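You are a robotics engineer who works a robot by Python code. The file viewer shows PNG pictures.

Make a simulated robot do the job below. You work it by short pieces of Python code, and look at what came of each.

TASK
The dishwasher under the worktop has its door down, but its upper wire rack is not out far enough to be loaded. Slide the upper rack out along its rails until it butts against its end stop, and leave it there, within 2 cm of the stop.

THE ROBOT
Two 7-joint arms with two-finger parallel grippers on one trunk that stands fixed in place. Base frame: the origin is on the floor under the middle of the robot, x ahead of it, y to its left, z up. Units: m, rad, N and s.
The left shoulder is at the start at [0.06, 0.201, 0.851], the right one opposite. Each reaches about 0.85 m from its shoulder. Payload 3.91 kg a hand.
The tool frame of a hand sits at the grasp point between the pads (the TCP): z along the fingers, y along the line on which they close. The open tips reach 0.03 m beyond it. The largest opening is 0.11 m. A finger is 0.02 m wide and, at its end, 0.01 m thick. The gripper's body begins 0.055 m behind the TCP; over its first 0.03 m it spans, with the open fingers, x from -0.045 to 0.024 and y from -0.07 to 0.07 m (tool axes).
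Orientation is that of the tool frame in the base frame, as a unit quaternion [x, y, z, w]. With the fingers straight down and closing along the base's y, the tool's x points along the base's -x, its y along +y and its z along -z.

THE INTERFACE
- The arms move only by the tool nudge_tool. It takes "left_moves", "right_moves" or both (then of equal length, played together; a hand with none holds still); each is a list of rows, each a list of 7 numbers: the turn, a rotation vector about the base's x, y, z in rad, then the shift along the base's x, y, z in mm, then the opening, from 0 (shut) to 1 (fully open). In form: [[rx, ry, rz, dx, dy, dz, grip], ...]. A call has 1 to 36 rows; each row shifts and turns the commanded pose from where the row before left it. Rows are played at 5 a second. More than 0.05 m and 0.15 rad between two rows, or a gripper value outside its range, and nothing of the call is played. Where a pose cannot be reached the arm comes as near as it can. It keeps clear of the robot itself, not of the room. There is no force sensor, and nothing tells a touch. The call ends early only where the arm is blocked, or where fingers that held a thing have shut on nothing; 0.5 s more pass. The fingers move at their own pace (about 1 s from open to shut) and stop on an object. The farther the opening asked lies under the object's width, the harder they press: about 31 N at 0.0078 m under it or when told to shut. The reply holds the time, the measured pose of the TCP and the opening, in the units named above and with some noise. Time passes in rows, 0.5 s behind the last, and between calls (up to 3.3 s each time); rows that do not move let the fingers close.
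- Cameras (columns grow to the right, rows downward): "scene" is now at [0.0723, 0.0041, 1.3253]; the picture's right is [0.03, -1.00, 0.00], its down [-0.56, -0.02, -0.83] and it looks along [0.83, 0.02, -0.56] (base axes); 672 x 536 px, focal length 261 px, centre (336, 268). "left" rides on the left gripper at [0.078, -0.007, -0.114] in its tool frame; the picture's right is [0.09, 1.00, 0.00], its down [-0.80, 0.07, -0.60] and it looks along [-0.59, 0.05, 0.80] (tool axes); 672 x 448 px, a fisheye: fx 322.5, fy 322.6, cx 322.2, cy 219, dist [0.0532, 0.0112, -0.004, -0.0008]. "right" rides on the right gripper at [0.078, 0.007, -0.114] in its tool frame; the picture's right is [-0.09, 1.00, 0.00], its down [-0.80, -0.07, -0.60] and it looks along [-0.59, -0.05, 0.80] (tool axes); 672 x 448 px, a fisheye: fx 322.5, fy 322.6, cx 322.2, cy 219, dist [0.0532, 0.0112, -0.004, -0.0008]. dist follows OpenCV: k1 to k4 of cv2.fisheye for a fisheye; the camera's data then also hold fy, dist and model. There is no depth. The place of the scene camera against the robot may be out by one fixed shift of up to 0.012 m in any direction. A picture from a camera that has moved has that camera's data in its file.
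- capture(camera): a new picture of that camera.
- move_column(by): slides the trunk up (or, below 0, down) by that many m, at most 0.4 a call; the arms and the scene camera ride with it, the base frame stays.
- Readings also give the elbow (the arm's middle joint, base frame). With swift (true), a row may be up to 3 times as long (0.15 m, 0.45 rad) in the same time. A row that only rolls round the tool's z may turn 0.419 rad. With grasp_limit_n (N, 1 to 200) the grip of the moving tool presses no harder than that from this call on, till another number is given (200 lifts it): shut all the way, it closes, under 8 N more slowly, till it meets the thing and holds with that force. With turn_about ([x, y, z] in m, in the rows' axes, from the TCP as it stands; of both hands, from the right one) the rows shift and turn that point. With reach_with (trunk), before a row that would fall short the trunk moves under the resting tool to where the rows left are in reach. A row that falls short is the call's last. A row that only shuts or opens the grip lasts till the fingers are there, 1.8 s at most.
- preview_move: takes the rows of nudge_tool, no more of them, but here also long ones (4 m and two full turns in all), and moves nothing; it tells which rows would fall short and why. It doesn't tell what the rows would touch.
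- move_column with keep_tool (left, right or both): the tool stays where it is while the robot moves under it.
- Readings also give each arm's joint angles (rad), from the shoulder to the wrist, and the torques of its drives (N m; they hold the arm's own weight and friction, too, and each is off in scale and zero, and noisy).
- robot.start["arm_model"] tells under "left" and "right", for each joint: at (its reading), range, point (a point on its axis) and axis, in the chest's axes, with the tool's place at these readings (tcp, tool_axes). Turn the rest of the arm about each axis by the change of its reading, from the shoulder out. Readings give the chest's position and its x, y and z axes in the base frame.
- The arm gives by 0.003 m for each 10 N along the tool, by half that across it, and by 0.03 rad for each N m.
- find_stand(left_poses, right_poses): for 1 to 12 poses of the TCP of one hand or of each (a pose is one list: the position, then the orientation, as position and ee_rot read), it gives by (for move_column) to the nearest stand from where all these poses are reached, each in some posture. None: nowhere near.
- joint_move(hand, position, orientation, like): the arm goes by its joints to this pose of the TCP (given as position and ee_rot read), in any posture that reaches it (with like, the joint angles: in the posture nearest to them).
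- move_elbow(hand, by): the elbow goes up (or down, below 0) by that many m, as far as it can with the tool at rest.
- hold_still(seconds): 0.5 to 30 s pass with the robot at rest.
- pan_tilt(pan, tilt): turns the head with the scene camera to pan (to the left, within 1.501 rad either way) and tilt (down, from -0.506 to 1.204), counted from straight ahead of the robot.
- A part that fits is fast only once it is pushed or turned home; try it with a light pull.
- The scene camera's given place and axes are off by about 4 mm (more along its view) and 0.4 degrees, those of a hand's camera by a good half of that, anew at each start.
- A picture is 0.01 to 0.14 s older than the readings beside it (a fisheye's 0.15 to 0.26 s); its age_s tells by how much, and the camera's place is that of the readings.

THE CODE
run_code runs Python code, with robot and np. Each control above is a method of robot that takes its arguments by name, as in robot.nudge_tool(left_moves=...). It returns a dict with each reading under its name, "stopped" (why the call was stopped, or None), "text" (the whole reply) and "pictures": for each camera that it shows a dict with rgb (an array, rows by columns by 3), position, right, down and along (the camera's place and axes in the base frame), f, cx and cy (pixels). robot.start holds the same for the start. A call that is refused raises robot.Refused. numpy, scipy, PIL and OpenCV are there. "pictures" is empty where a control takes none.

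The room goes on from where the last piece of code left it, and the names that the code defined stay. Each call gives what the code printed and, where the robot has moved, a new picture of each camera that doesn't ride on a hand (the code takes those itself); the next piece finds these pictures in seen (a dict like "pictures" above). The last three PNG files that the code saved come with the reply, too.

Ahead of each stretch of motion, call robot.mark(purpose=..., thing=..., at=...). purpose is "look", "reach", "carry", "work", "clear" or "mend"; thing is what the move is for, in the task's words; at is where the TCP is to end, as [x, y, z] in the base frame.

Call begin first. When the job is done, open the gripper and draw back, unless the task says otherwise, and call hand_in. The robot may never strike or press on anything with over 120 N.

Request:
begin()

```text
The code runs in /workdir/runs/start0.
t: 0.0
left_position: [0.4328, 0.4321, 0.8771]
left_ee_rot: [0.0, 1.0, 0.0, -0.001]
left_opening: 0.1101
left_joint angles: [0.297, 0.255, -0.072, 1.414, -0.316, 1.354, -0.316]
left_joint torques: [-4.46, -11.08, 2.04, -6.49, 0.04, -0.12, -0.09]
left_elbow: [0.1395, 0.3365, 1.1511]
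right_position: [0.5203, -0.055, 0.835]
right_ee_rot: [0.001, 1.0, 0.0, -0.001]
right_opening: 0.1101
right_joint angles: [-0.337, 0.7, 0.131, 1.306, -0.414, 1.319, 0.585]
right_joint torques: [-5.47, -13.7, 3.07, -4.93, 0.05, -0.23, 0.05]
right_elbow: [0.2636, -0.2224, 1.1214]
trunk travel left (down, up): [-0.295, 0.295]
chest position: [0.0003, 0.0013, 0.85]
chest axes: [[1.0, 0.0004, -0.002], [-0.0004, 1.0, -0.0008], [0.002, 0.0008, 1.0]]
head pan, tilt: [0.03, 0.588]
at 0 s; pictures: scene
```

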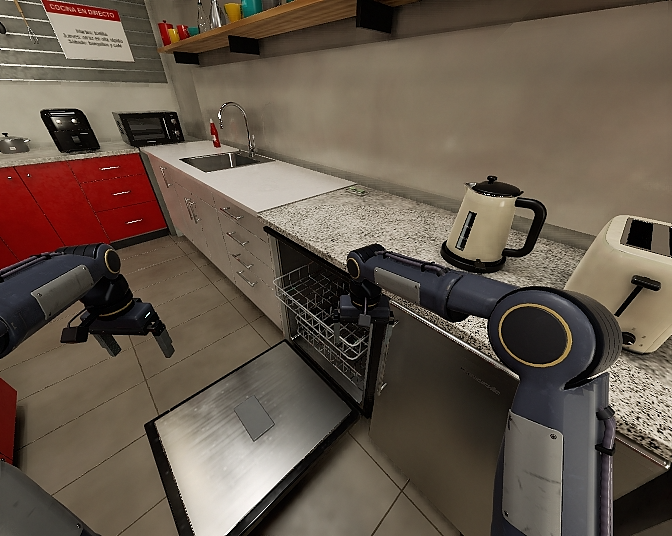

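```python
from PIL import Image
import cv2
print(robot.start.keys())
P={}
for c in ['scene','left','right']:
    r=robot.capture(camera=c)
    p=r['pictures'][c]; P[c]=p
    print(c,{k:v for k,v in p.items() if k!='rgb'})
im=Image.fromarray(P['scene']['rgb'])
im.crop((230,200,450,440)).resize((1100,1200),Image.LANCZOS).save('s_crop.png')
Image.fromarray(P['left']['rgb']).resize((1344,896),Image.LANCZOS).save('l.png')
Image.fromarray(P['right']['rgb']).resize((1344,896),Image.LANCZOS).save('r.png')
print(robot.start['arm_model'])
```

```text
dict_keys(['stopped', 'text', 't', 'left_position', 'left_ee_rot', 'left_opening', 'left_joint angles', 'left_joint torques', 'left_elbow', 'right_position', 'right_ee_rot', 'right_opening', 'right_joint angles', 'right_joint torques', 'right_elbow', 'trunk travel left (down, up)', 'chest position', 'chest axes', 'head pan, tilt', 'pictures', 'arm_model'])
scene {'position': array([0.0723, 0.0041, 1.3253]), 'right': array([ 3.030e-02, -9.995e-01,  8.000e-04]), 'down': array([-0.5568, -0.0175, -0.8304]), 'along': array([ 0.8301,  0.0247, -0.5571]), 'f': 261.3, 'cx': 336.0, 'cy': 268.0, 'age_s': 0.043}
left {'position': array([0.356 , 0.4255, 0.9909]), 'right': array([-0.0871,  0.9962, -0.0021]), 'down': array([0.8012, 0.0714, 0.5941]), 'along': array([ 0.592 ,  0.05  , -0.8044]), 'f': 322.5, 'cx': 322.2, 'cy': 219.0, 'fy': 322.6, 'dist': array([ 0.0532,  0.0112, -0.004 , -0.0008]), 'model': 'fisheye', 'age_s': 0.208}
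right {'position': array([ 0.4408, -0.0477,  0.9481]), 'right': array([ 8.740e-02,  9.962e-01, -8.000e-04]), 'down': array([ 0.8026, -0.0699,  0.5925]), 'along': array([ 0.5901, -0.0524, -0.8056]), 'f': 322.5, 'cx': 322.2, 'cy': 219.0, 'fy': 322.6, 'dist': array([ 0.0532,  0.0112, -0.004 , -0.0008]), 'model': 'fisheye', 'age_s': 0.224}
{'left': {'at': [0.29688, 0.25412, -0.07138, 1.41389, -0.31538, 1.3549, -0.31521], 'range': [[-2.25147, 2.25147], [-1.46608, 2.05949], [-2.56563, 2.56563], [0.03491, 2.6529], [-2.86234, 2.86234], [-2.00713, 2.00713], [-3.00197, 3.00197]], 'point': [[0.0586, 0.1457, -0.1507], [0.0583, 0.2007, 0.0005], [0.0825, 0.2413, 0.0902], [0.139, 0.336, 0.2996], [0.2318, 0.3663, 0.2785], [0.4289, 0.4307, 0.2337], [0.4291, 0.4307, 0.1637]], 'axis': [[-0.0019, 0.3421, 0.9397], [-0.2919, 0.8985, -0.3277], [-0.2386, -0.4003, -0.8848], [-0.3573, 0.8834, -0.3033], [-0.9292, -0.3034, 0.2112], [-0.3104, 0.9506, -0.0001], [-0.003, -0.0009, 1.0]], 'slides': [False, False, False, False, False, False, False], 'tcp': [0.4295, 0.4308, 0.0287], 'tool_axes': [[-1.0, -0.0003, -0.003], [-0.0003, 1.0, 0.0009], [0.003, 0.0009, -1.0]]}, 'right': {'at': [-0.33755, 0.69988, 0.1309, 1.30551, -0.41294, 1.31982, 0.58399], 'range': [[-2.25147, 2.25147], [-1.46608, 2.05949], [-2.56563, 2.56563], [0.03491, 2.6529], [-2.86234, 2.86234], [-2.00713, 2.00713], [-3.00197, 3.00197]], 'point': [[0.0586, -0.1468, -0.151], [0.0583, -0.2021, 0.0002], [0.1198, -0.2084, 0.0806], [0.2632, -0.2232, 0.2681], [0.344, -0.1698, 0.2436], [0.5155, -0.0564, 0.1915], [0.5157, -0.0563, 0.1215]], 'axis': [[0.0018, 0.3437, -0.9391], [-0.3318, 0.8861, 0.3236], [0.6063, -0.0625, 0.7928], [-0.4234, 0.8185, 0.3883], [0.8086, 0.5347, -0.2455], [-0.5517, 0.834, -0.0008], [0.0028, 0.001, -1.0]], 'slides': [False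, False, False, False, False, False, False], 'tcp': [0.5161, -0.0562, -0.0135], 'tool_axes': [[-1.0, -0.0004, -0.0028], [-0.0004, 1.0, 0.001], [0.0028, 0.001, -1.0]]}}
at 0 s; pictures: s_crop.png, l.png, r.png
```

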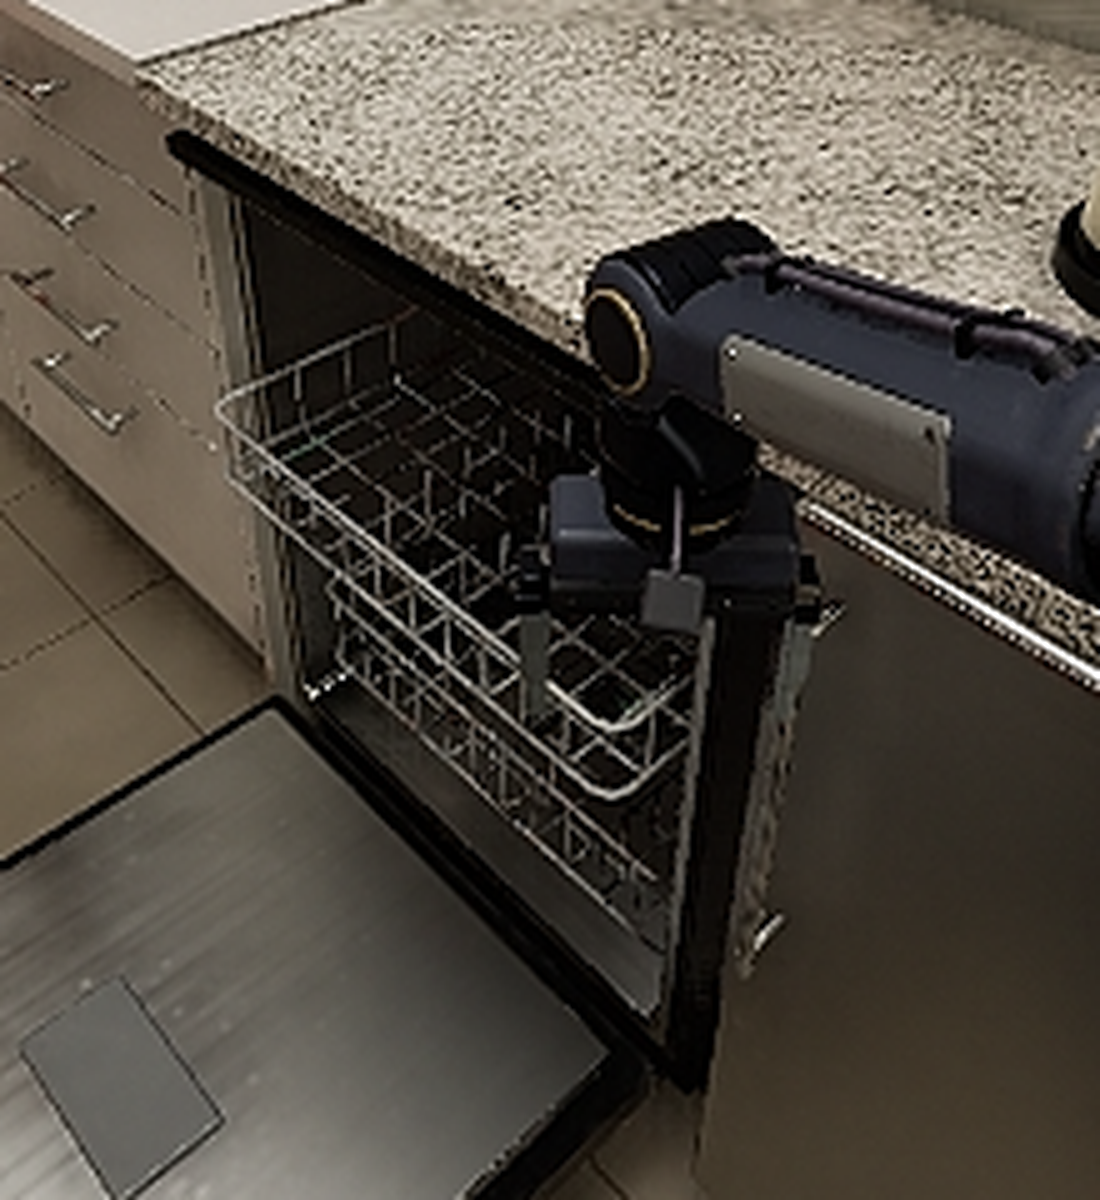

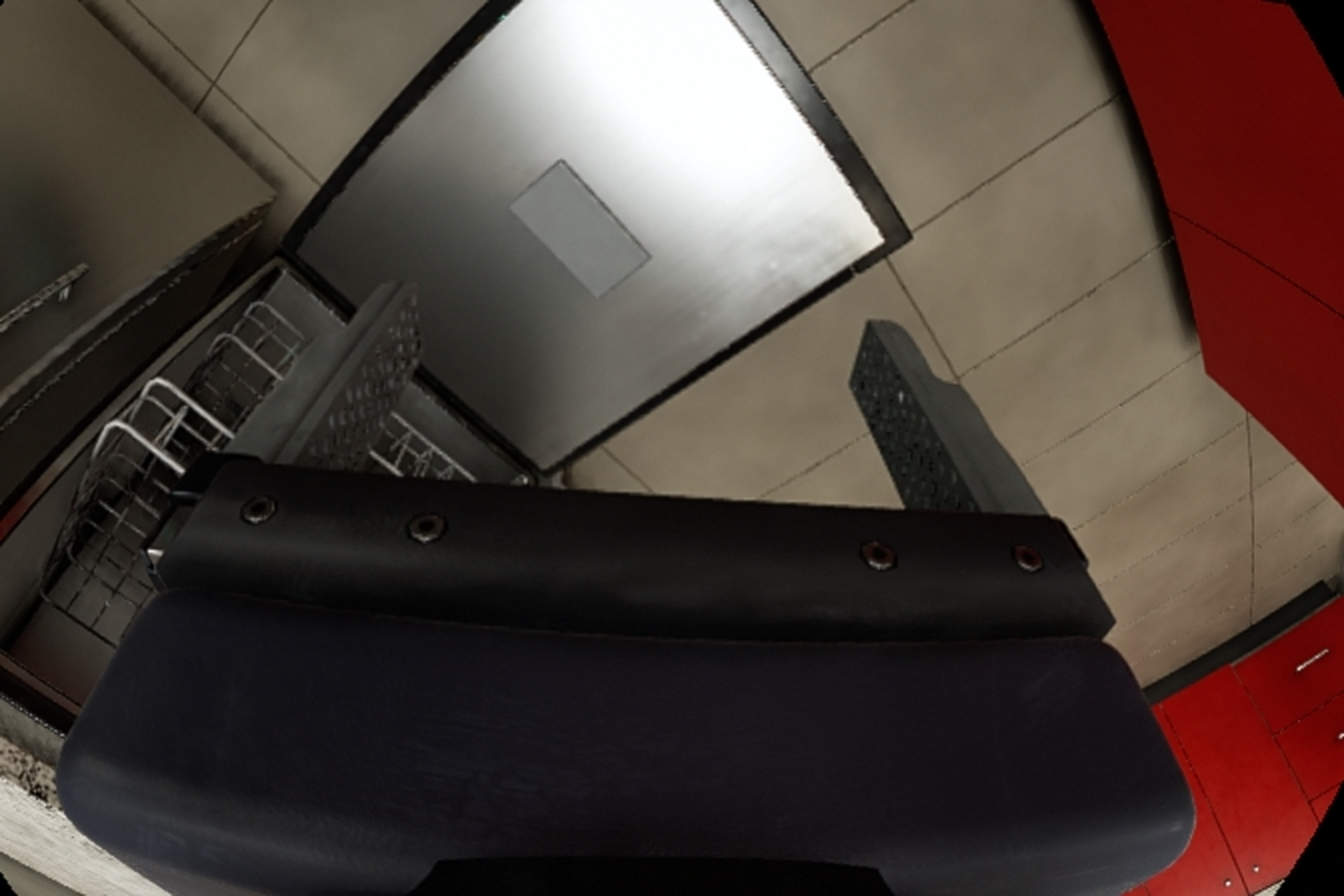

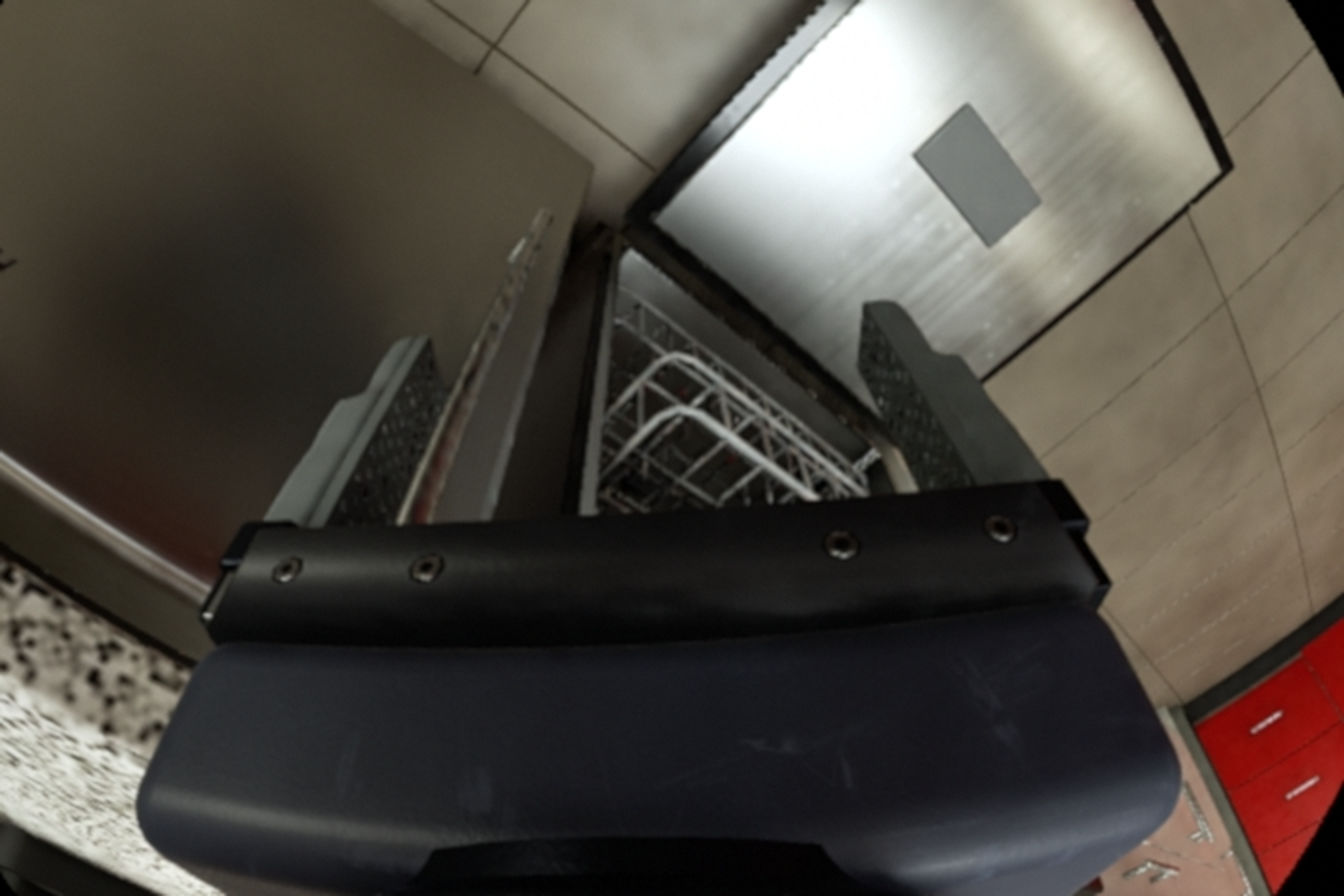

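```python
def ray(p,u,v):
    if p.get('model')=='fisheye':
        K=np.array([[p['f'],0,p['cx']],[0,p['fy'],p['cy']],[0,0,1.]])
        xd=(u-p['cx'])/p['f']; yd=(v-p['cy'])/p['fy']; td=np.hypot(xd,yd); t=td; k=p['dist']
        for i in range(30): t=td/(1+k[0]*t**2+k[1]*t**4+k[2]*t**6+k[3]*t**8)
        d=np.array([np.sin(t)*xd/td,np.sin(t)*yd/td,np.cos(t)])
    else:
        d=np.array([(u-p['cx'])/p['f'],(v-p['cy'])/p['f'],1])
    d=d[0]*np.array(p['right'])+d[1]*np.array(p['down'])+d[2]*np.array(p['along'])
    return np.array(p['position']),d/np.linalg.norm(d)
def proj(p,X):
    X=np.atleast_2d(X)-np.array(p['position'])
    x=X@np.array(p['right']);y=X@np.array(p['down']);z=X@np.array(p['along'])
    if p.get('model')=='fisheye':
        r=np.hypot(x,y);t=np.arctan2(r,z);k=p['dist'];td=t*(1+k[0]*t**2+k[1]*t**4+k[2]*t**6+k[3]*t**8)
        return np.stack([p['cx']+p['f']*td*x/r,p['cy']+p['fy']*td*y/r],1)
    return np.stack([p['cx']+p['f']*x/z,p['cy']+p['f']*y/z],1)
def tri(obs):
    A=np.zeros((3,3));b=np.zeros(3);R=[]
    for p,u,v in obs:
        o,d=ray(p,u,v);M=np.eye(3)-np.outer(d,d);A+=M;b+=M@o;R.append((o,M))
    X=np.linalg.solve(A,b)
    return X.round(4),[round(float(np.linalg.norm(M@(X-o))),4) for o,M in R]
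def onz(p,u,v,z):
    o,d=ray(p,u,v);return (o+d*(z-o[2])/d[2]).round(4)
S,L,R_=P['scene'],P['left'],P['right']
def sc(x,y): return (S,230+x/5-.5,200+y/5-.5)
def l2(x,y): return (L,x/2-.5,y/2-.5)
def r2(x,y): return (R_,x/2-.5,y/2-.5)
print('disp far/right',tri([sc(122,975),l2(599,297),r2(990,247)]))
print('disp far/left',tri([sc(20,1047),l2(651,258),r2(1041,203)]))
print('disp near/right',tri([sc(224,1120),l2(511,208),r2(914,155)]))
print('door far tip',tri([(S,144,424),l2(913,237),r2(1234,168)]))
print('door inner near hinge',tri([sc(609,1052),l2(297,252),r2(655,220)]))
print('door inner far hinge',tri([sc(273,710),l2(543,471)]))
print('rack top near',tri([sc(612,727),l2(113,424),r2(680,410)]))
print('rack low near',tri([sc(607,797),l2(155,380),r2(677,356)]))
def crop(p,box,s,name):
    im=Image.fromarray(p['rgb']).crop(box); im=im.resize((im.width*s,im.height*s),Image.BICUBIC)
    a=(np.array(im)/255.)**0.7*255
    Image.fromarray(a.astype('uint8')).save(name)
crop(S,(260,245,390,375),9,'a.png')
crop(L,(0,130,180,350),5,'b.png')
crop(R_,(280,110,470,270),6,'c.png')
```

```text
disp far/right (array([0.7284, 0.3934, 0.1739]), [0.0075, 0.0064, 0.005])
disp far/left (array([0.6633, 0.4613, 0.1751]), [0.0083, 0.0058, 0.006])
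disp near/right (array([0.6068, 0.2715, 0.1739]), [0.0071, 0.0045, 0.0054])
door far tip (array([0.5956, 0.8239, 0.1557]), [0.0095, 0.0075, 0.005])
door inner near hinge (array([ 0.6788, -0.0515,  0.1657]), [0.0063, 0.0035, 0.006])
door inner far hinge (array([1.0246, 0.3162, 0.1932]), [0.0024, 0.0024])
rack top near (array([ 0.6744, -0.0397,  0.5992]), [0.007, 0.003, 0.0062])
rack low near (array([ 0.6729, -0.0388,  0.5264]), [0.0069, 0.0037, 0.0066])
at 0 s; pictures: a.png, b.png, c.png
```

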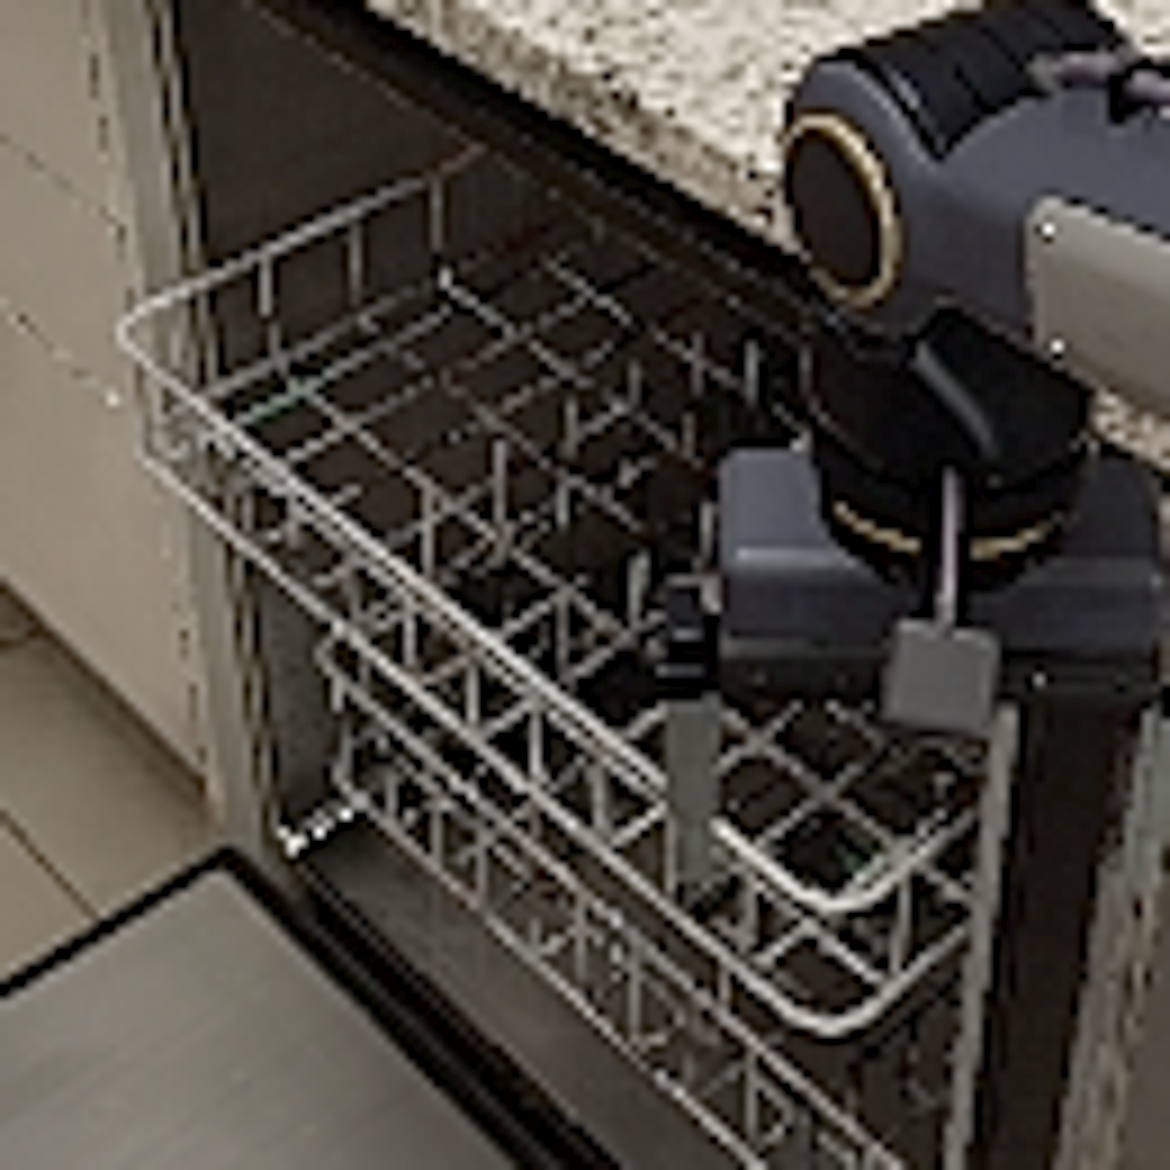

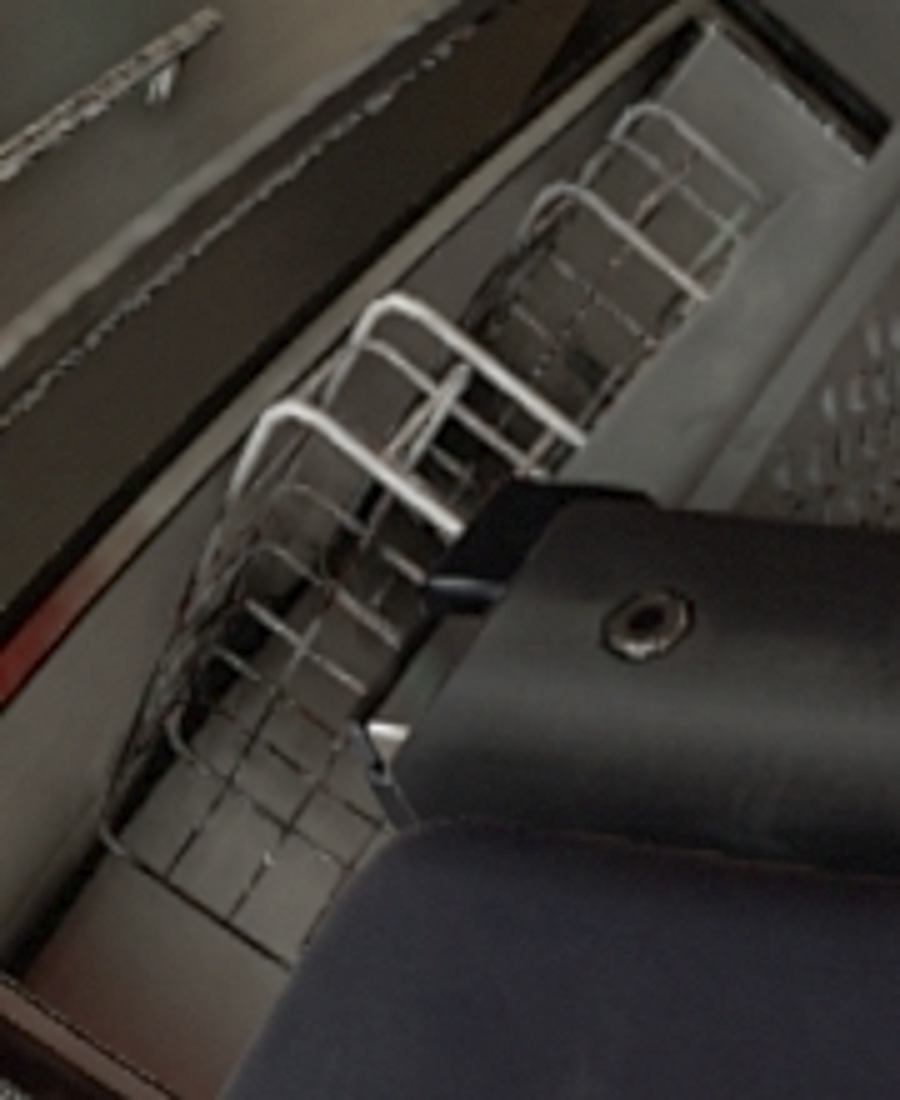

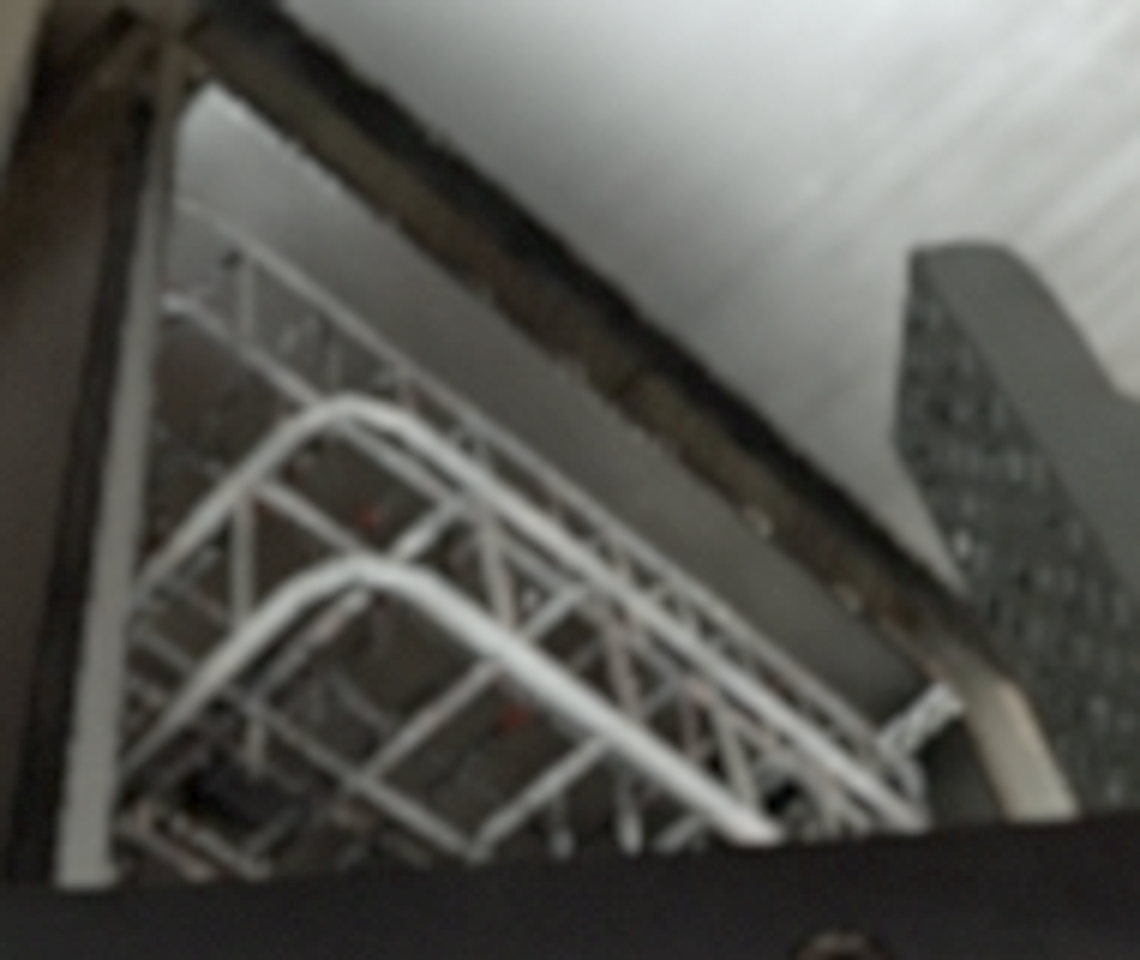

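```python
from scipy.optimize import least_squares
from scipy.spatial.transform import Rotation as Rot
def a9(x,y): return (S,260+x/9-.5,245+y/9-.5)
def b5(x,y): return (L,0+x/5-.5,130+y/5-.5)
def c6(x,y): return (R_,280+x/6-.5,110+y/6-.5)
pts=[[sc(122,975),l2(599,297),r2(990,247)],[sc(20,1047),l2(651,258),r2(1041,203)],[sc(224,1120),l2(511,208),r2(914,155)],
[(S,144,424),l2(913,237),r2(1234,168)],[sc(609,1052),l2(297,252),r2(655,220)],[a9(832,903),b5(283,408),c6(365,570)],[a9(828,1028),b5(392,303),c6(350,408)]]
for o in pts:
    X,_=tri(o[1:]); print(X,_,proj(S,X)[0]-np.array(o[0][1:]))
def mk(x):
    s=dict(S); Rm=Rot.from_rotvec(x[3:6]).as_matrix(); s['position']=S['position']+x[:3]
    for k in['right','down','along']: s[k]=Rm@S[k]
    return s
def res(x):
    s=mk(x);r=[]
    for o in pts:
        oo=[(s,)+o[0][1:]]+o[1:]
        A=np.zeros((3,3));b=np.zeros(3)
        for p,u,v in oo:
            c,d=ray(p,u,v);M=np.eye(3)-np.outer(d,d);A+=M;b+=M@c
        X=np.linalg.solve(A,b)
        for p,u,v in oo: r+=list(proj(p,X)[0]-[u,v])
    return np.r_[r,x[:3]/0.008,x[3:]/0.007]
f=least_squares(res,np.zeros(6));print(f.x,np.abs(f.fun).max())
S2=mk(f.x);xs=f.x
for o in pts: print(tri([(S2,)+o[0][1:]]+o[1:]))
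def s9(x,y,z): return onz(S2,260+x/9-.5,245+y/9-.5,z)
for z in [0.59,0.6,0.61]:
    a=s9(160,375,z);b=s9(760,862,z);print(z,a,b,np.degrees(np.arctan2(*(a-b)[[1,0]])),s9(122,332,z),s9(832,903,z))
    a=s9(160,303,z);b=s9(440,173,z);print('side',a,b,np.degrees(np.arctan2(*(a-b)[[1,0]])))
a=onz(*c6(470,617),.6);b=onz(*c6(750,826),.6);print(a,b,np.degrees(np.arctan2(*(b-a)[[1,0]])))
a=onz(*l2(913,237),.165);b=onz(*l2(543,478),.165);print(a,b,np.degrees(np.arctan2(*(a-b)[[1,0]])))
for z in[.85,.88,.9,.92]:
  a=onz(S2,258,213,z);b=onz(S2,668,455,z);print('worktop',a,b,np.degrees(np.arctan2(*(a-b)[[1,0]])))
```

```text
[0.7294 0.3918 0.1661] [0.0039, 0.0039] [1.9091799  1.87151534]
[0.6645 0.4583 0.1699] [0.0039, 0.0039] [2.91149072 0.8084737 ]
[0.6075 0.269  0.165 ] [0.0024, 0.0024] [2.28695661 1.88694512]
[0.595  0.8211 0.1513] [0.0041, 0.0041] [2.95502929 1.88536945]
[ 0.6818 -0.0578  0.1536] [0.0019, 0.0019] [2.62915497 1.41965996]
[ 0.6765 -0.045   0.5937] [0.0019, 0.0019] [3.2801557  1.43835801]
[ 0.6782 -0.0454  0.5173] [0.0019, 0.0019] [2.94379276 1.09217436]
[-0.00149102 -0.00659477  0.00050868 -0.00433387  0.00269098 -0.00072517] 1.7470377041744172
(array([0.7299, 0.3909, 0.1669]), [0.002, 0.0047, 0.0033])
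(array([0.6642, 0.4591, 0.1685]), [0.0017, 0.0033, 0.0047])
(array([0.6079, 0.2685, 0.1657]), [0.0014, 0.003, 0.002])
(array([0.5951, 0.8214, 0.1519]), [0.0012, 0.0044, 0.0038])
(array([ 0.682 , -0.058 ,  0.1537]), [0.0006, 0.0021, 0.0017])
(array([ 0.6764, -0.0444,  0.5945]), [0.001, 0.0024, 0.0016])
(array([ 0.6782, -0.0453,  0.5174]), [0.0001, 0.0019, 0.0019])
0.59 [1.0029 0.289  0.59  ] [ 0.7006 -0.016   0.59  ] 45.25473009292734 [1.0381 0.3164 0.59  ] [ 0.6812 -0.0441  0.59  ]
side [1.064  0.3022 0.59  ] [1.1948 0.1694 0.59  ] 134.56529074268946
0.6 [0.9902 0.285  0.6   ] [ 0.692  -0.0158  0.6   ] 45.24869464305997 [1.0249 0.3121 0.6   ] [ 0.6729 -0.0435  0.6   ]
side [1.0505 0.2981 0.6   ] [1.1795 0.167  0.6   ] 134.53741436893327
0.61 [0.9776 0.281  0.61  ] [ 0.6834 -0.0156  0.61  ] 45.23275070147993 [1.0118 0.3077 0.61  ] [ 0.6647 -0.043   0.61  ]
side [1.037  0.2939 0.61  ] [1.1642 0.1647 0.61  ] 134.55308410683205
[ 0.689  -0.0224  0.6   ] [0.7572 0.0452 0.6   ] 44.74685387322661
[0.587  0.8136 0.165 ] [1.0603 0.3125 0.165 ] 133.36577308616071
worktop [1.2249 0.3969 0.85  ] [ 0.2643 -0.5268  0.85  ] 43.878127651081535
worktop [1.1522 0.3717 0.88  ] [ 0.2521 -0.4938  0.88  ] 43.877333338903036
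worktop [1.1036 0.3549 0.9   ] [ 0.244  -0.4717  0.9   ] 43.878828498284534
worktop [1.0551 0.3381 0.92  ] [ 0.2358 -0.4497  0.92  ] 43.877116556059164
at 0 s; pictures: none, as the robot has not moved
```

```python
th=np.radians(134.5);u=np.array([np.cos(th),np.sin(th),0]);w=np.array([np.sin(th),-np.cos(th),0]);ez=np.array([0,0,1.])
def uw(X): return np.array([X@u,X@w,X[2]]).round(4)
def onu(p,x,y,c):
    o,d=ray(p,x,y);return o+d*(c-o@u)/(d@u)
print(uw(s9(160,375,.595)),uw(s9(760,862,.595)),uw(s9(160,303,.595)),uw(s9(930,850,.595)))
U0=-0.498
for x,y in [(750,915),(672,850),(600,800),(535,745),(472,690),(410,635),(355,590),(290,540),(235,495)]:
    print(uw(onu(S2,260+x/9-.5,245+y/9-.5,U0)))
for x,y in [(497,570),(620,660),(732,760)]: print('R',uw(onu(*c6(x,y),U0)))
print('L',uw(onu(*b5(435,415),U0)))
for z in (.595,.517): print('back',uw(onz(*b5(170,885),z)),uw(onz(*b5(105,835),z)))
# fridge handle / corner
print('handle low end',uw(tri([(S2,)+sc(745,972)[1:],l2(86,268),r2(545,211)])[0]))
print('tub floor near corner',uw(tri([(S2,)+sc(647,1015)[1:],l2(283,268),r2(631,250)])[0]))
def Rtool(p,a,side):
    p=np.radians(p);a=np.radians(a)
    z0=-u*np.cos(p)-ez*np.sin(p); y=side*np.cross(z0,w); z=np.cos(a)*z0+np.sin(a)*w
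    return Rot.from_matrix(np.c_[np.cross(y,z),y,z])
st=robot.capture(camera='scene')
p0=np.array(robot.start['left_position']);R0=Rot.from_quat(robot.start['left_ee_rot'])
for side in (1,-1):
  for W,p,a in [(0.67,25,10),(0.67,25,20),(0.62,25,0),(0.62,25,15),(0.57,25,0)]:
    Rg=Rtool(p,a,side);G=U0*u+W*w+.595*ez;zt=Rg.as_matrix()[:,2];pre=G-0.09*zt
    rows=[list((Rg*R0.inv()).as_rotvec())+list((pre-p0)*1000)+[.4],[0,0,0]+list(zt*95)+[.4],[0,0,0]+list(u*200)+[.4],[0,0,0]+list(u*220)+[.4]]
    r=robot.preview_move(left_moves=rows)
    print(side,W,p,a,'x',Rg.as_matrix()[:,0].round(2),round((Rg*R0.inv()).magnitude(),2),r['text'][:600])
```

```text
[-0.4938  0.912   0.595 ] [-0.4994  0.4855  0.595 ] [-0.527   0.9645  0.595 ] [-0.5532  0.4442  0.595 ]
[-0.498   0.4888  0.5616]
[-0.498   0.5353  0.5605]
[-0.498   0.581   0.5532]
[-0.498   0.6245  0.5526]
[-0.498   0.6689  0.5531]
[-0.498   0.7148  0.5542]
[-0.498   0.7578  0.5526]
[-0.498   0.8119  0.5483]
[-0.498   0.8601  0.5465]
R [-0.498   0.4874  0.5709]
R [-0.498   0.5307  0.5685]
R [-0.498   0.5716  0.5752]
L [-0.498   0.4962  0.5535]
back [-0.9435  0.5014  0.595 ] [-0.9405  0.4555  0.595 ]
back [-1.1401  0.4914  0.517 ] [-1.1366  0.4364  0.517 ]
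handle low end [-0.4948  0.3109  0.4785]
tub floor near corner [-0.5694  0.4469  0.1463]
1 0.67 25 10 x [0.59 0.8  0.07] 2.4 every row is in reach
1 0.67 25 20 x [0.45 0.88 0.14] 2.32 every row is in reach
1 0.62 25 0 x [0.71 0.7  0.  ] 2.49 every row is in reach
1 0.62 25 15 x [0.52 0.84 0.11] 2.36 every row is in reach
1 0.57 25 0 x [0.71 0.7  0.  ] 2.49 every row is in reach
-1 0.67 25 10 x [-0.59 -0.8  -0.07] 1.42 every row is in reach
-1 0.67 25 20 x [-0.45 -0.88 -0.14] 1.5 every row is in reach
-1 0.62 25 0 x [-0.71 -0.7  -0.  ] 1.35 every row is in reach
-1 0.62 25 15 x [-0.52 -0.84 -0.11] 1.45 every row is in reach
-1 0.57 25 0 x [-0.71 -0.7  -0.  ] 1.35 every row is in reach
at 0 s; pictures: scene
```

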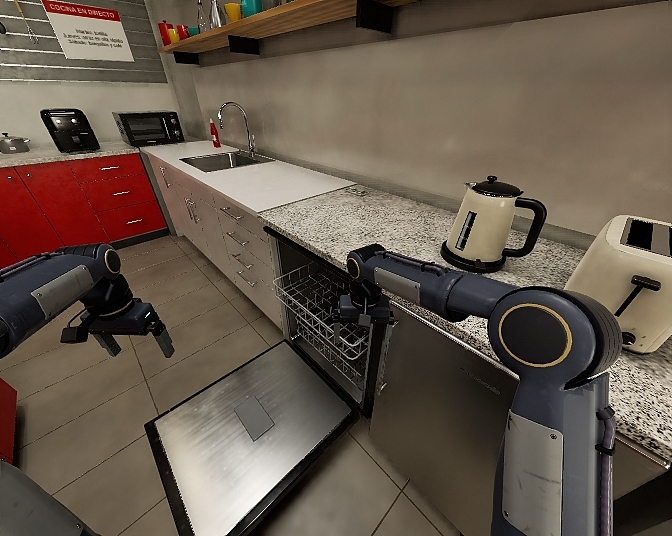

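```python
Rg=Rtool(20,15,-1);zt=Rg.as_matrix()[:,2]
G=U0*u+0.6475*w+.595*ez;pre=G-0.075*zt
def ease(n):
    t=np.linspace(0,1,n+1);return np.diff(3*t**2-2*t**3)
rv=(Rg*R0.inv()).as_rotvec();e=ease(18);cs=np.cumsum(e)
rows=[list(rv*k)+list((pre-p0)*1000*k)+[float(1-0.62*c)] for k,c in zip(e,cs)]
print(robot.preview_move(left_moves=rows+[[0,0,0]+list(zt*80)+[.38],[0,0,0]+list(u*380)+[.38]])['text'])
robot.mark(purpose='reach',thing='upper rack',at=list(map(float,G)))
r=robot.nudge_tool(left_moves=rows);print(r['text'],pre,Rg.as_quat())
L1=robot.capture(camera='left')['pictures']['left']
im=cv2.resize(L1['rgb'],None,fx=2,fy=2,interpolation=cv2.INTER_CUBIC)
for W in np.arange(0.49,0.93,0.045):
    for z in (.595,.517):
        q=proj(L1,U0*u+W*w+z*ez)[0]*2+1;cv2.circle(im,(int(q[0]),int(q[1])),3,(255,0,0),-1)
q=proj(L1,G)[0]*2+1;cv2.circle(im,(int(q[0]),int(q[1])),4,(0,255,0),-1)
Image.fromarray(im).save('l.png')
```

```text
every row is in reach
t: 4.9
left_position: [0.7499, 0.1322, 0.6215]
left_ee_rot: [-0.378, 0.723, -0.484, 0.315]
left_opening: 0.0411
left_joint angles: [0.642, 1.567, 1.047, 1.162, 0.384, -0.086, -0.557]
left_joint torques: [-8.03, -17.35, 6.48, -0.03, 0.09, 0.23, -0.04]
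left_elbow: [0.3309, 0.3919, 0.7848]
right_position: [0.5195, -0.0567, 0.8354]
right_ee_rot: [0.001, 1.0, -0.001, -0.001]
right_opening: 0.1101
right_joint angles: [-0.339, 0.698, 0.131, 1.307, -0.414, 1.321, 0.585]
right_joint torques: [-5.43, -13.43, 3.25, -4.84, 0.05, -0.22, 0.04]
right_elbow: [0.2664, -0.2217, 1.1187]
left joints allow a turn about the tool's z of: [5.934, -5.061]
trunk travel left (down, up): [-0.295, 0.295]
chest position: [0.0036, 0.0002, 0.8503]
chest axes: [[1.0, 0.0, -0.0026], [0.0, 1.0, -0.0005], [0.0026, 0.0005, 1.0]]
head pan, tilt: [0.03, 0.588] [0.74932252 0.13358926 0.61977746] [-0.37680944  0.72332406 -0.48584116  0.31428541]
at 5 s; pictures: scene, l.png
```

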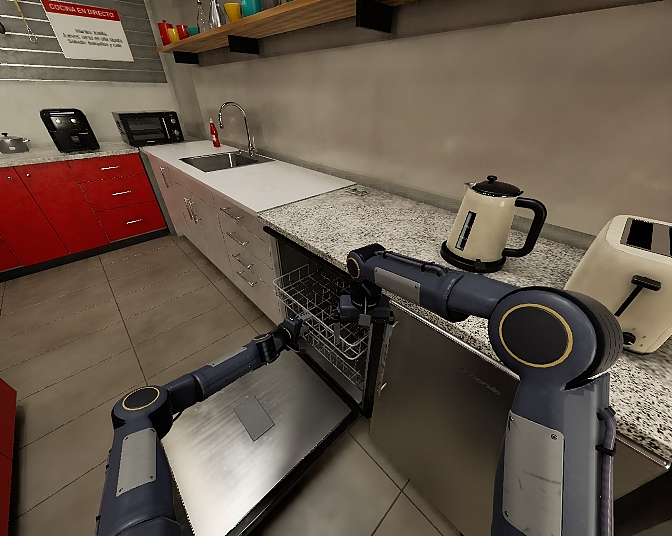

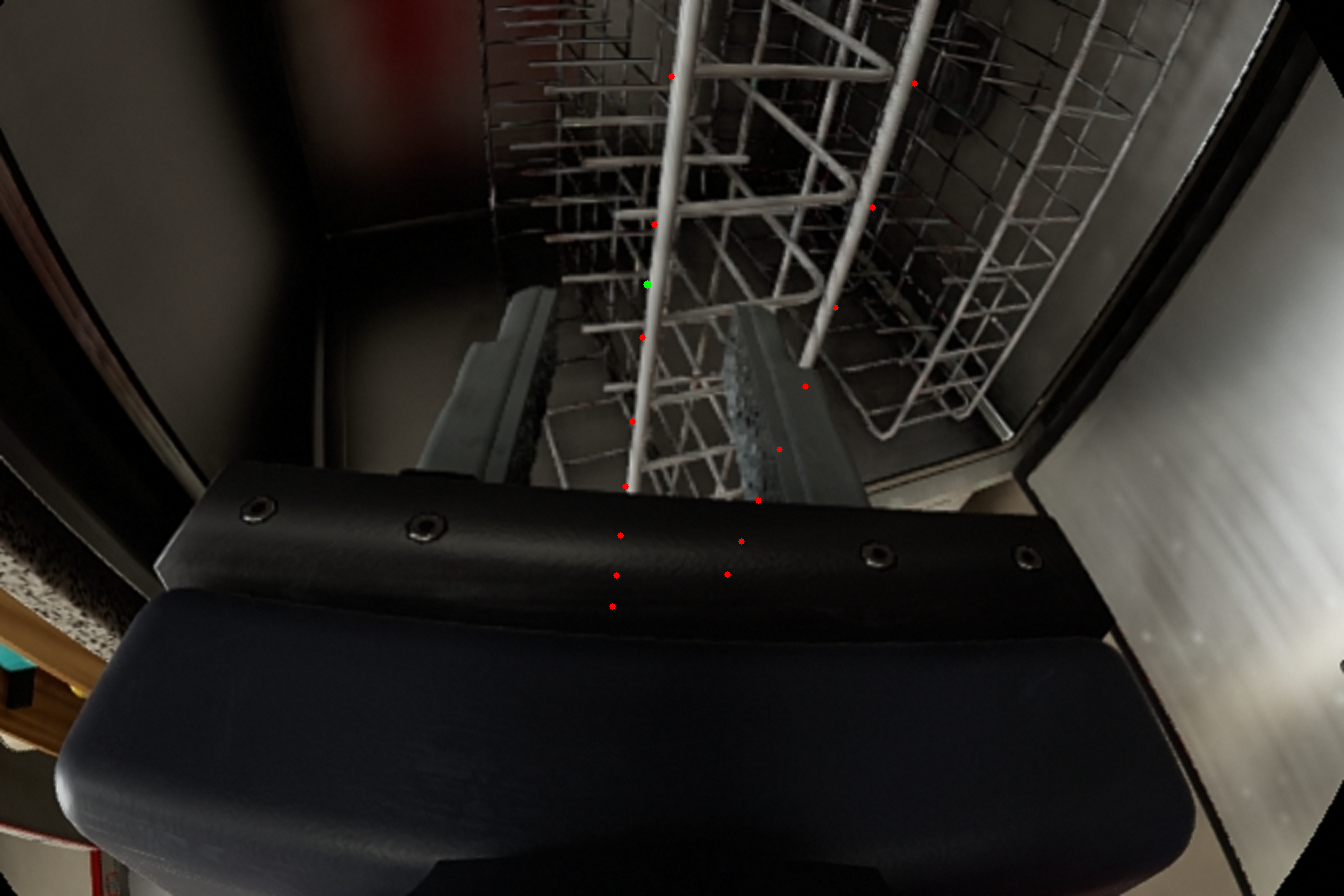

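```python
def h(x,y,p=None): return (p or L1,x/2-.5,y/2-.5)
for U in(-.495,-.5,-.505,-.51):
    print(U,'top',[uw(onu(*h(*q),U))[1:] for q in[(684,72),(667,211),(653,322),(644,401),(637,468)]],'low',[uw(onu(*h(*q),U))[1:] for q in[(905,72),(868,195),(830,294)]])
# tines: top & base
for top,base in[((583,163),(748,160)),((616,215),(810,200)),((583,329),(735,312))]:
    b=onz(*h(*base),.52);print('tine',uw(b),uw(onu(*h(*top),b@u)))
# rim line as intersection of planes from several cameras
def uzline(obs):
    o,d=ray(*obs);n=np.array([d[2],-(d@u)]);n/=np.linalg.norm(n);return n,n@np.array([o@u,o[2]])
for name,obs in dict(top=[h(684,72),h(653,322),c6(750,826),b5(440,515),(S2,)+a9(760,862)[1:]],low=[h(905,72),h(830,294),c6(800,737),b5(560,425),(S2,)+a9(700,935)[1:]]).items():
    A,b=zip(*[uzline(o) for o in obs]);A=np.array(A);b=np.array(b);x=np.linalg.lstsq(A,b,rcond=None)[0];print(name,x,A@x-b)
```

```text
-0.495 top [array([0.5776, 0.5932]), array([0.6187, 0.593 ]), array([0.6609, 0.593 ]), array([0.7   , 0.5927]), array([0.743, 0.592])] low [array([0.5753, 0.525 ]), array([0.618 , 0.5235]), array([0.6599, 0.5248])]
-0.5 top [array([0.5795, 0.591 ]), array([0.622 , 0.5908]), array([0.6657, 0.5908]), array([0.7061, 0.5904]), array([0.7506, 0.5897])] low [array([0.5772, 0.5204]), array([0.6213, 0.5189]), array([0.6647, 0.5203])]
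-0.505 top [array([0.5814, 0.5888]), array([0.6253, 0.5886]), array([0.6705, 0.5886]), array([0.7123, 0.5882]), array([0.7582, 0.5875])] low [array([0.579 , 0.5158]), array([0.6246, 0.5143]), array([0.6694, 0.5157])]
-0.51 top [array([0.5833, 0.5866]), array([0.6287, 0.5864]), array([0.6753, 0.5864]), array([0.7184, 0.586 ]), array([0.7659, 0.5852])] low [array([0.5809, 0.5113]), array([0.6279, 0.5097]), array([0.6742, 0.5111])]
tine [-0.5792  0.6514  0.52  ] [-0.5792  0.647   0.5948]
tine [-0.5284  0.6412  0.52  ] [-0.5284  0.6404  0.5966]
tine [-0.5613  0.7262  0.52  ] [-0.5613  0.7215  0.5979]
top [-0.5029772   0.58876553] [-0.00083741 -0.00065658 -0.00050087  0.0020468  -0.00016431]
low [-0.50345018  0.51494614] [-0.00170206 -0.00160127 -0.00048917  0.0028245   0.00096507]
at 5 s; pictures: none, as the robot has not moved
```

```python
for z in (.585,.595,.6):
    print(z,[uw(onz(*h(*q),z))[:2] for q in[(583,163),(616,215),(583,329),(604,388),(563,281),(546,238),(563,122),(545,91),(530,64)]])
crop(L1,(250,20,470,260),5,'a.png')
crop(seen['scene'],(265,255,375,365),10,'b.png')
```

```text
0.585 [array([-0.6148,  0.6665]), array([-0.5626,  0.6631]), array([-0.6069,  0.7647]), array([-0.5647,  0.7687]), array([-0.6541,  0.7667]), array([-0.7021,  0.767 ]), array([-0.6557,  0.6637]), array([-0.7003,  0.664 ]), array([-0.7458,  0.6634])]
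0.595 [array([-0.5783,  0.6466]), array([-0.5332,  0.6436]), array([-0.5715,  0.7312]), array([-0.5351,  0.7347]), array([-0.6121,  0.7329]), array([-0.6536,  0.7332]), array([-0.6135,  0.6442]), array([-0.6521,  0.6444]), array([-0.6912,  0.6439])]
0.6 [array([-0.5601,  0.6366]), array([-0.5186,  0.6339]), array([-0.5537,  0.7144]), array([-0.5203,  0.7177]), array([-0.5912,  0.716 ]), array([-0.6293,  0.7163]), array([-0.5925,  0.6343]), array([-0.628 ,  0.6346]), array([-0.6639,  0.6341])]
at 5 s; pictures: a.png, b.png
```

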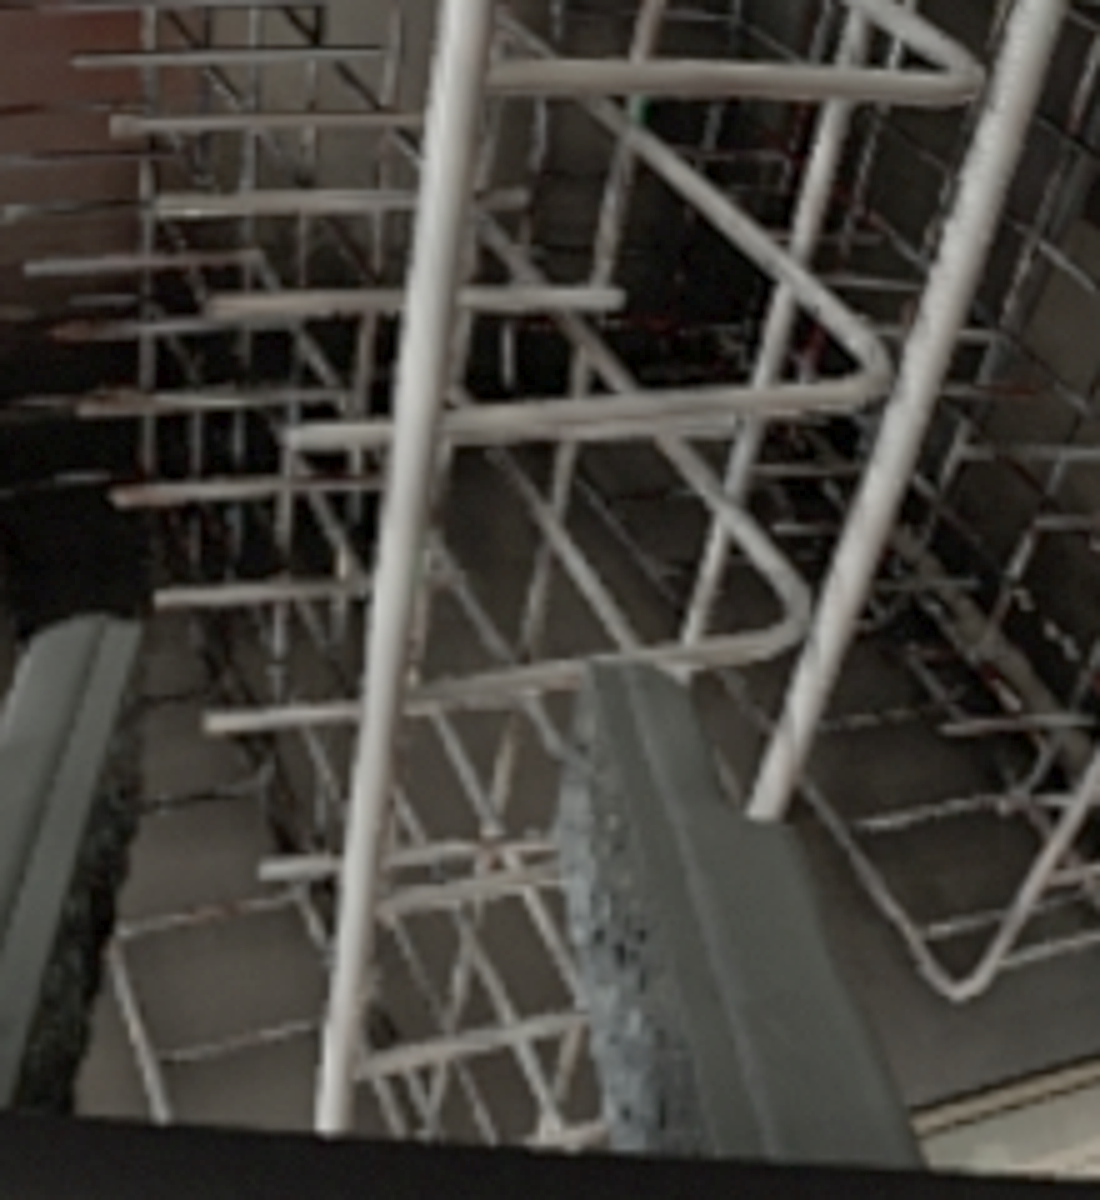

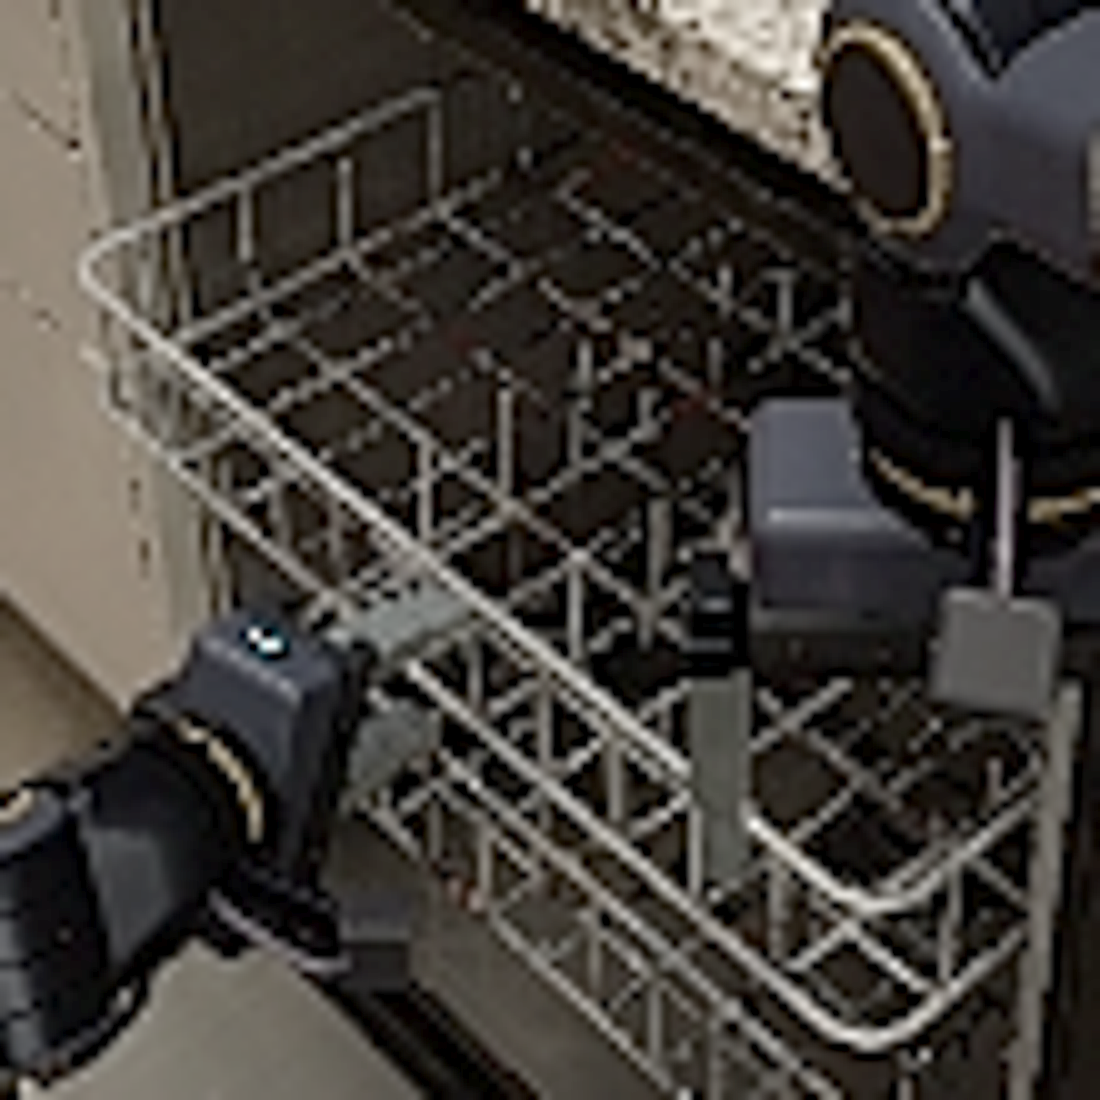

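```python
Rg2=Rtool(20,5,-1);zt2=Rg2.as_matrix()[:,2]
G2=-0.502*u+0.6015*w+.590*ez+0.003*zt2
rv=(Rg2*Rg.inv()).as_rotvec()
sm=lambda t:(lambda t:3*t*t-2*t**3)(np.clip(t,0,1))
d=pre-G2;al=d@zt2;lat=d-al*zt2
t=np.linspace(0,1,12);s1=sm(t);s2=sm(t/0.46)
path=G2+np.outer(1-s1,al*zt2)+np.outer(1-s2,lat)
rows=[list(rv*k)+list(dp*1000)+[.38] for k,dp in zip(np.diff(s2),np.diff(path,axis=0))]
print(al,lat,robot.preview_move(left_moves=rows+[[0,0,0]+list(u*100)+[.38]]*5)['text'])
robot.mark(purpose='reach',thing='upper rack',at=list(map(float,G2)))
r=robot.nudge_tool(left_moves=rows);print(r['text'],G2)
L2=robot.capture(camera='left')['pictures']['left']
im=cv2.resize(L2['rgb'],None,fx=2,fy=2,interpolation=cv2.INTER_CUBIC)
for X,c in[(np.array(r['left_position']),(0,255,0))]+[(-.502*u+W*w+.59*ez,(255,0,0)) for W in(.535,.58,.623)]:
    q=proj(L2,X)[0]*2+1;cv2.circle(im,(int(q[0]),int(q[1])),4,c,-1)
Image.fromarray(im).save('l.png')
```

```text
-0.07829947780328292 [0.0225333  0.02436759 0.00412152] every row is in reach
t: 7.6
left_position: [0.7836, 0.0614, 0.5905]
left_ee_rot: [-0.336, 0.747, -0.516, 0.251]
left_opening: 0.0411
left_joint angles: [0.361, 1.634, 0.812, 0.763, 0.461, 0.248, -0.401]
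left_joint torques: [-9.21, -18.77, 4.74, -2.03, 0.35, 0.37, -0.01]
left_elbow: [0.3776, 0.3056, 0.7904]
right_position: [0.5195, -0.0569, 0.8353]
right_ee_rot: [0.001, 1.0, -0.001, -0.001]
right_opening: 0.1101
right_joint angles: [-0.339, 0.698, 0.131, 1.307, -0.414, 1.321, 0.585]
right_joint torques: [-5.51, -13.76, 3.16, -4.89, 0.04, -0.21, 0.07]
right_elbow: [0.2664, -0.2217, 1.1187]
left joints allow a turn about the tool's z of: [3.491, -3.665]
trunk travel left (down, up): [-0.295, 0.295]
chest position: [0.0038, -0.0, 0.8503]
chest axes: [[1.0, 0.0, -0.0028], [0.0, 1.0, -0.0003], [0.0028, 0.0003, 1.0]]
head pan, tilt: [0.03, 0.588] [0.78303149 0.0617254  0.58897784]
at 8 s; pictures: scene, l.png
```

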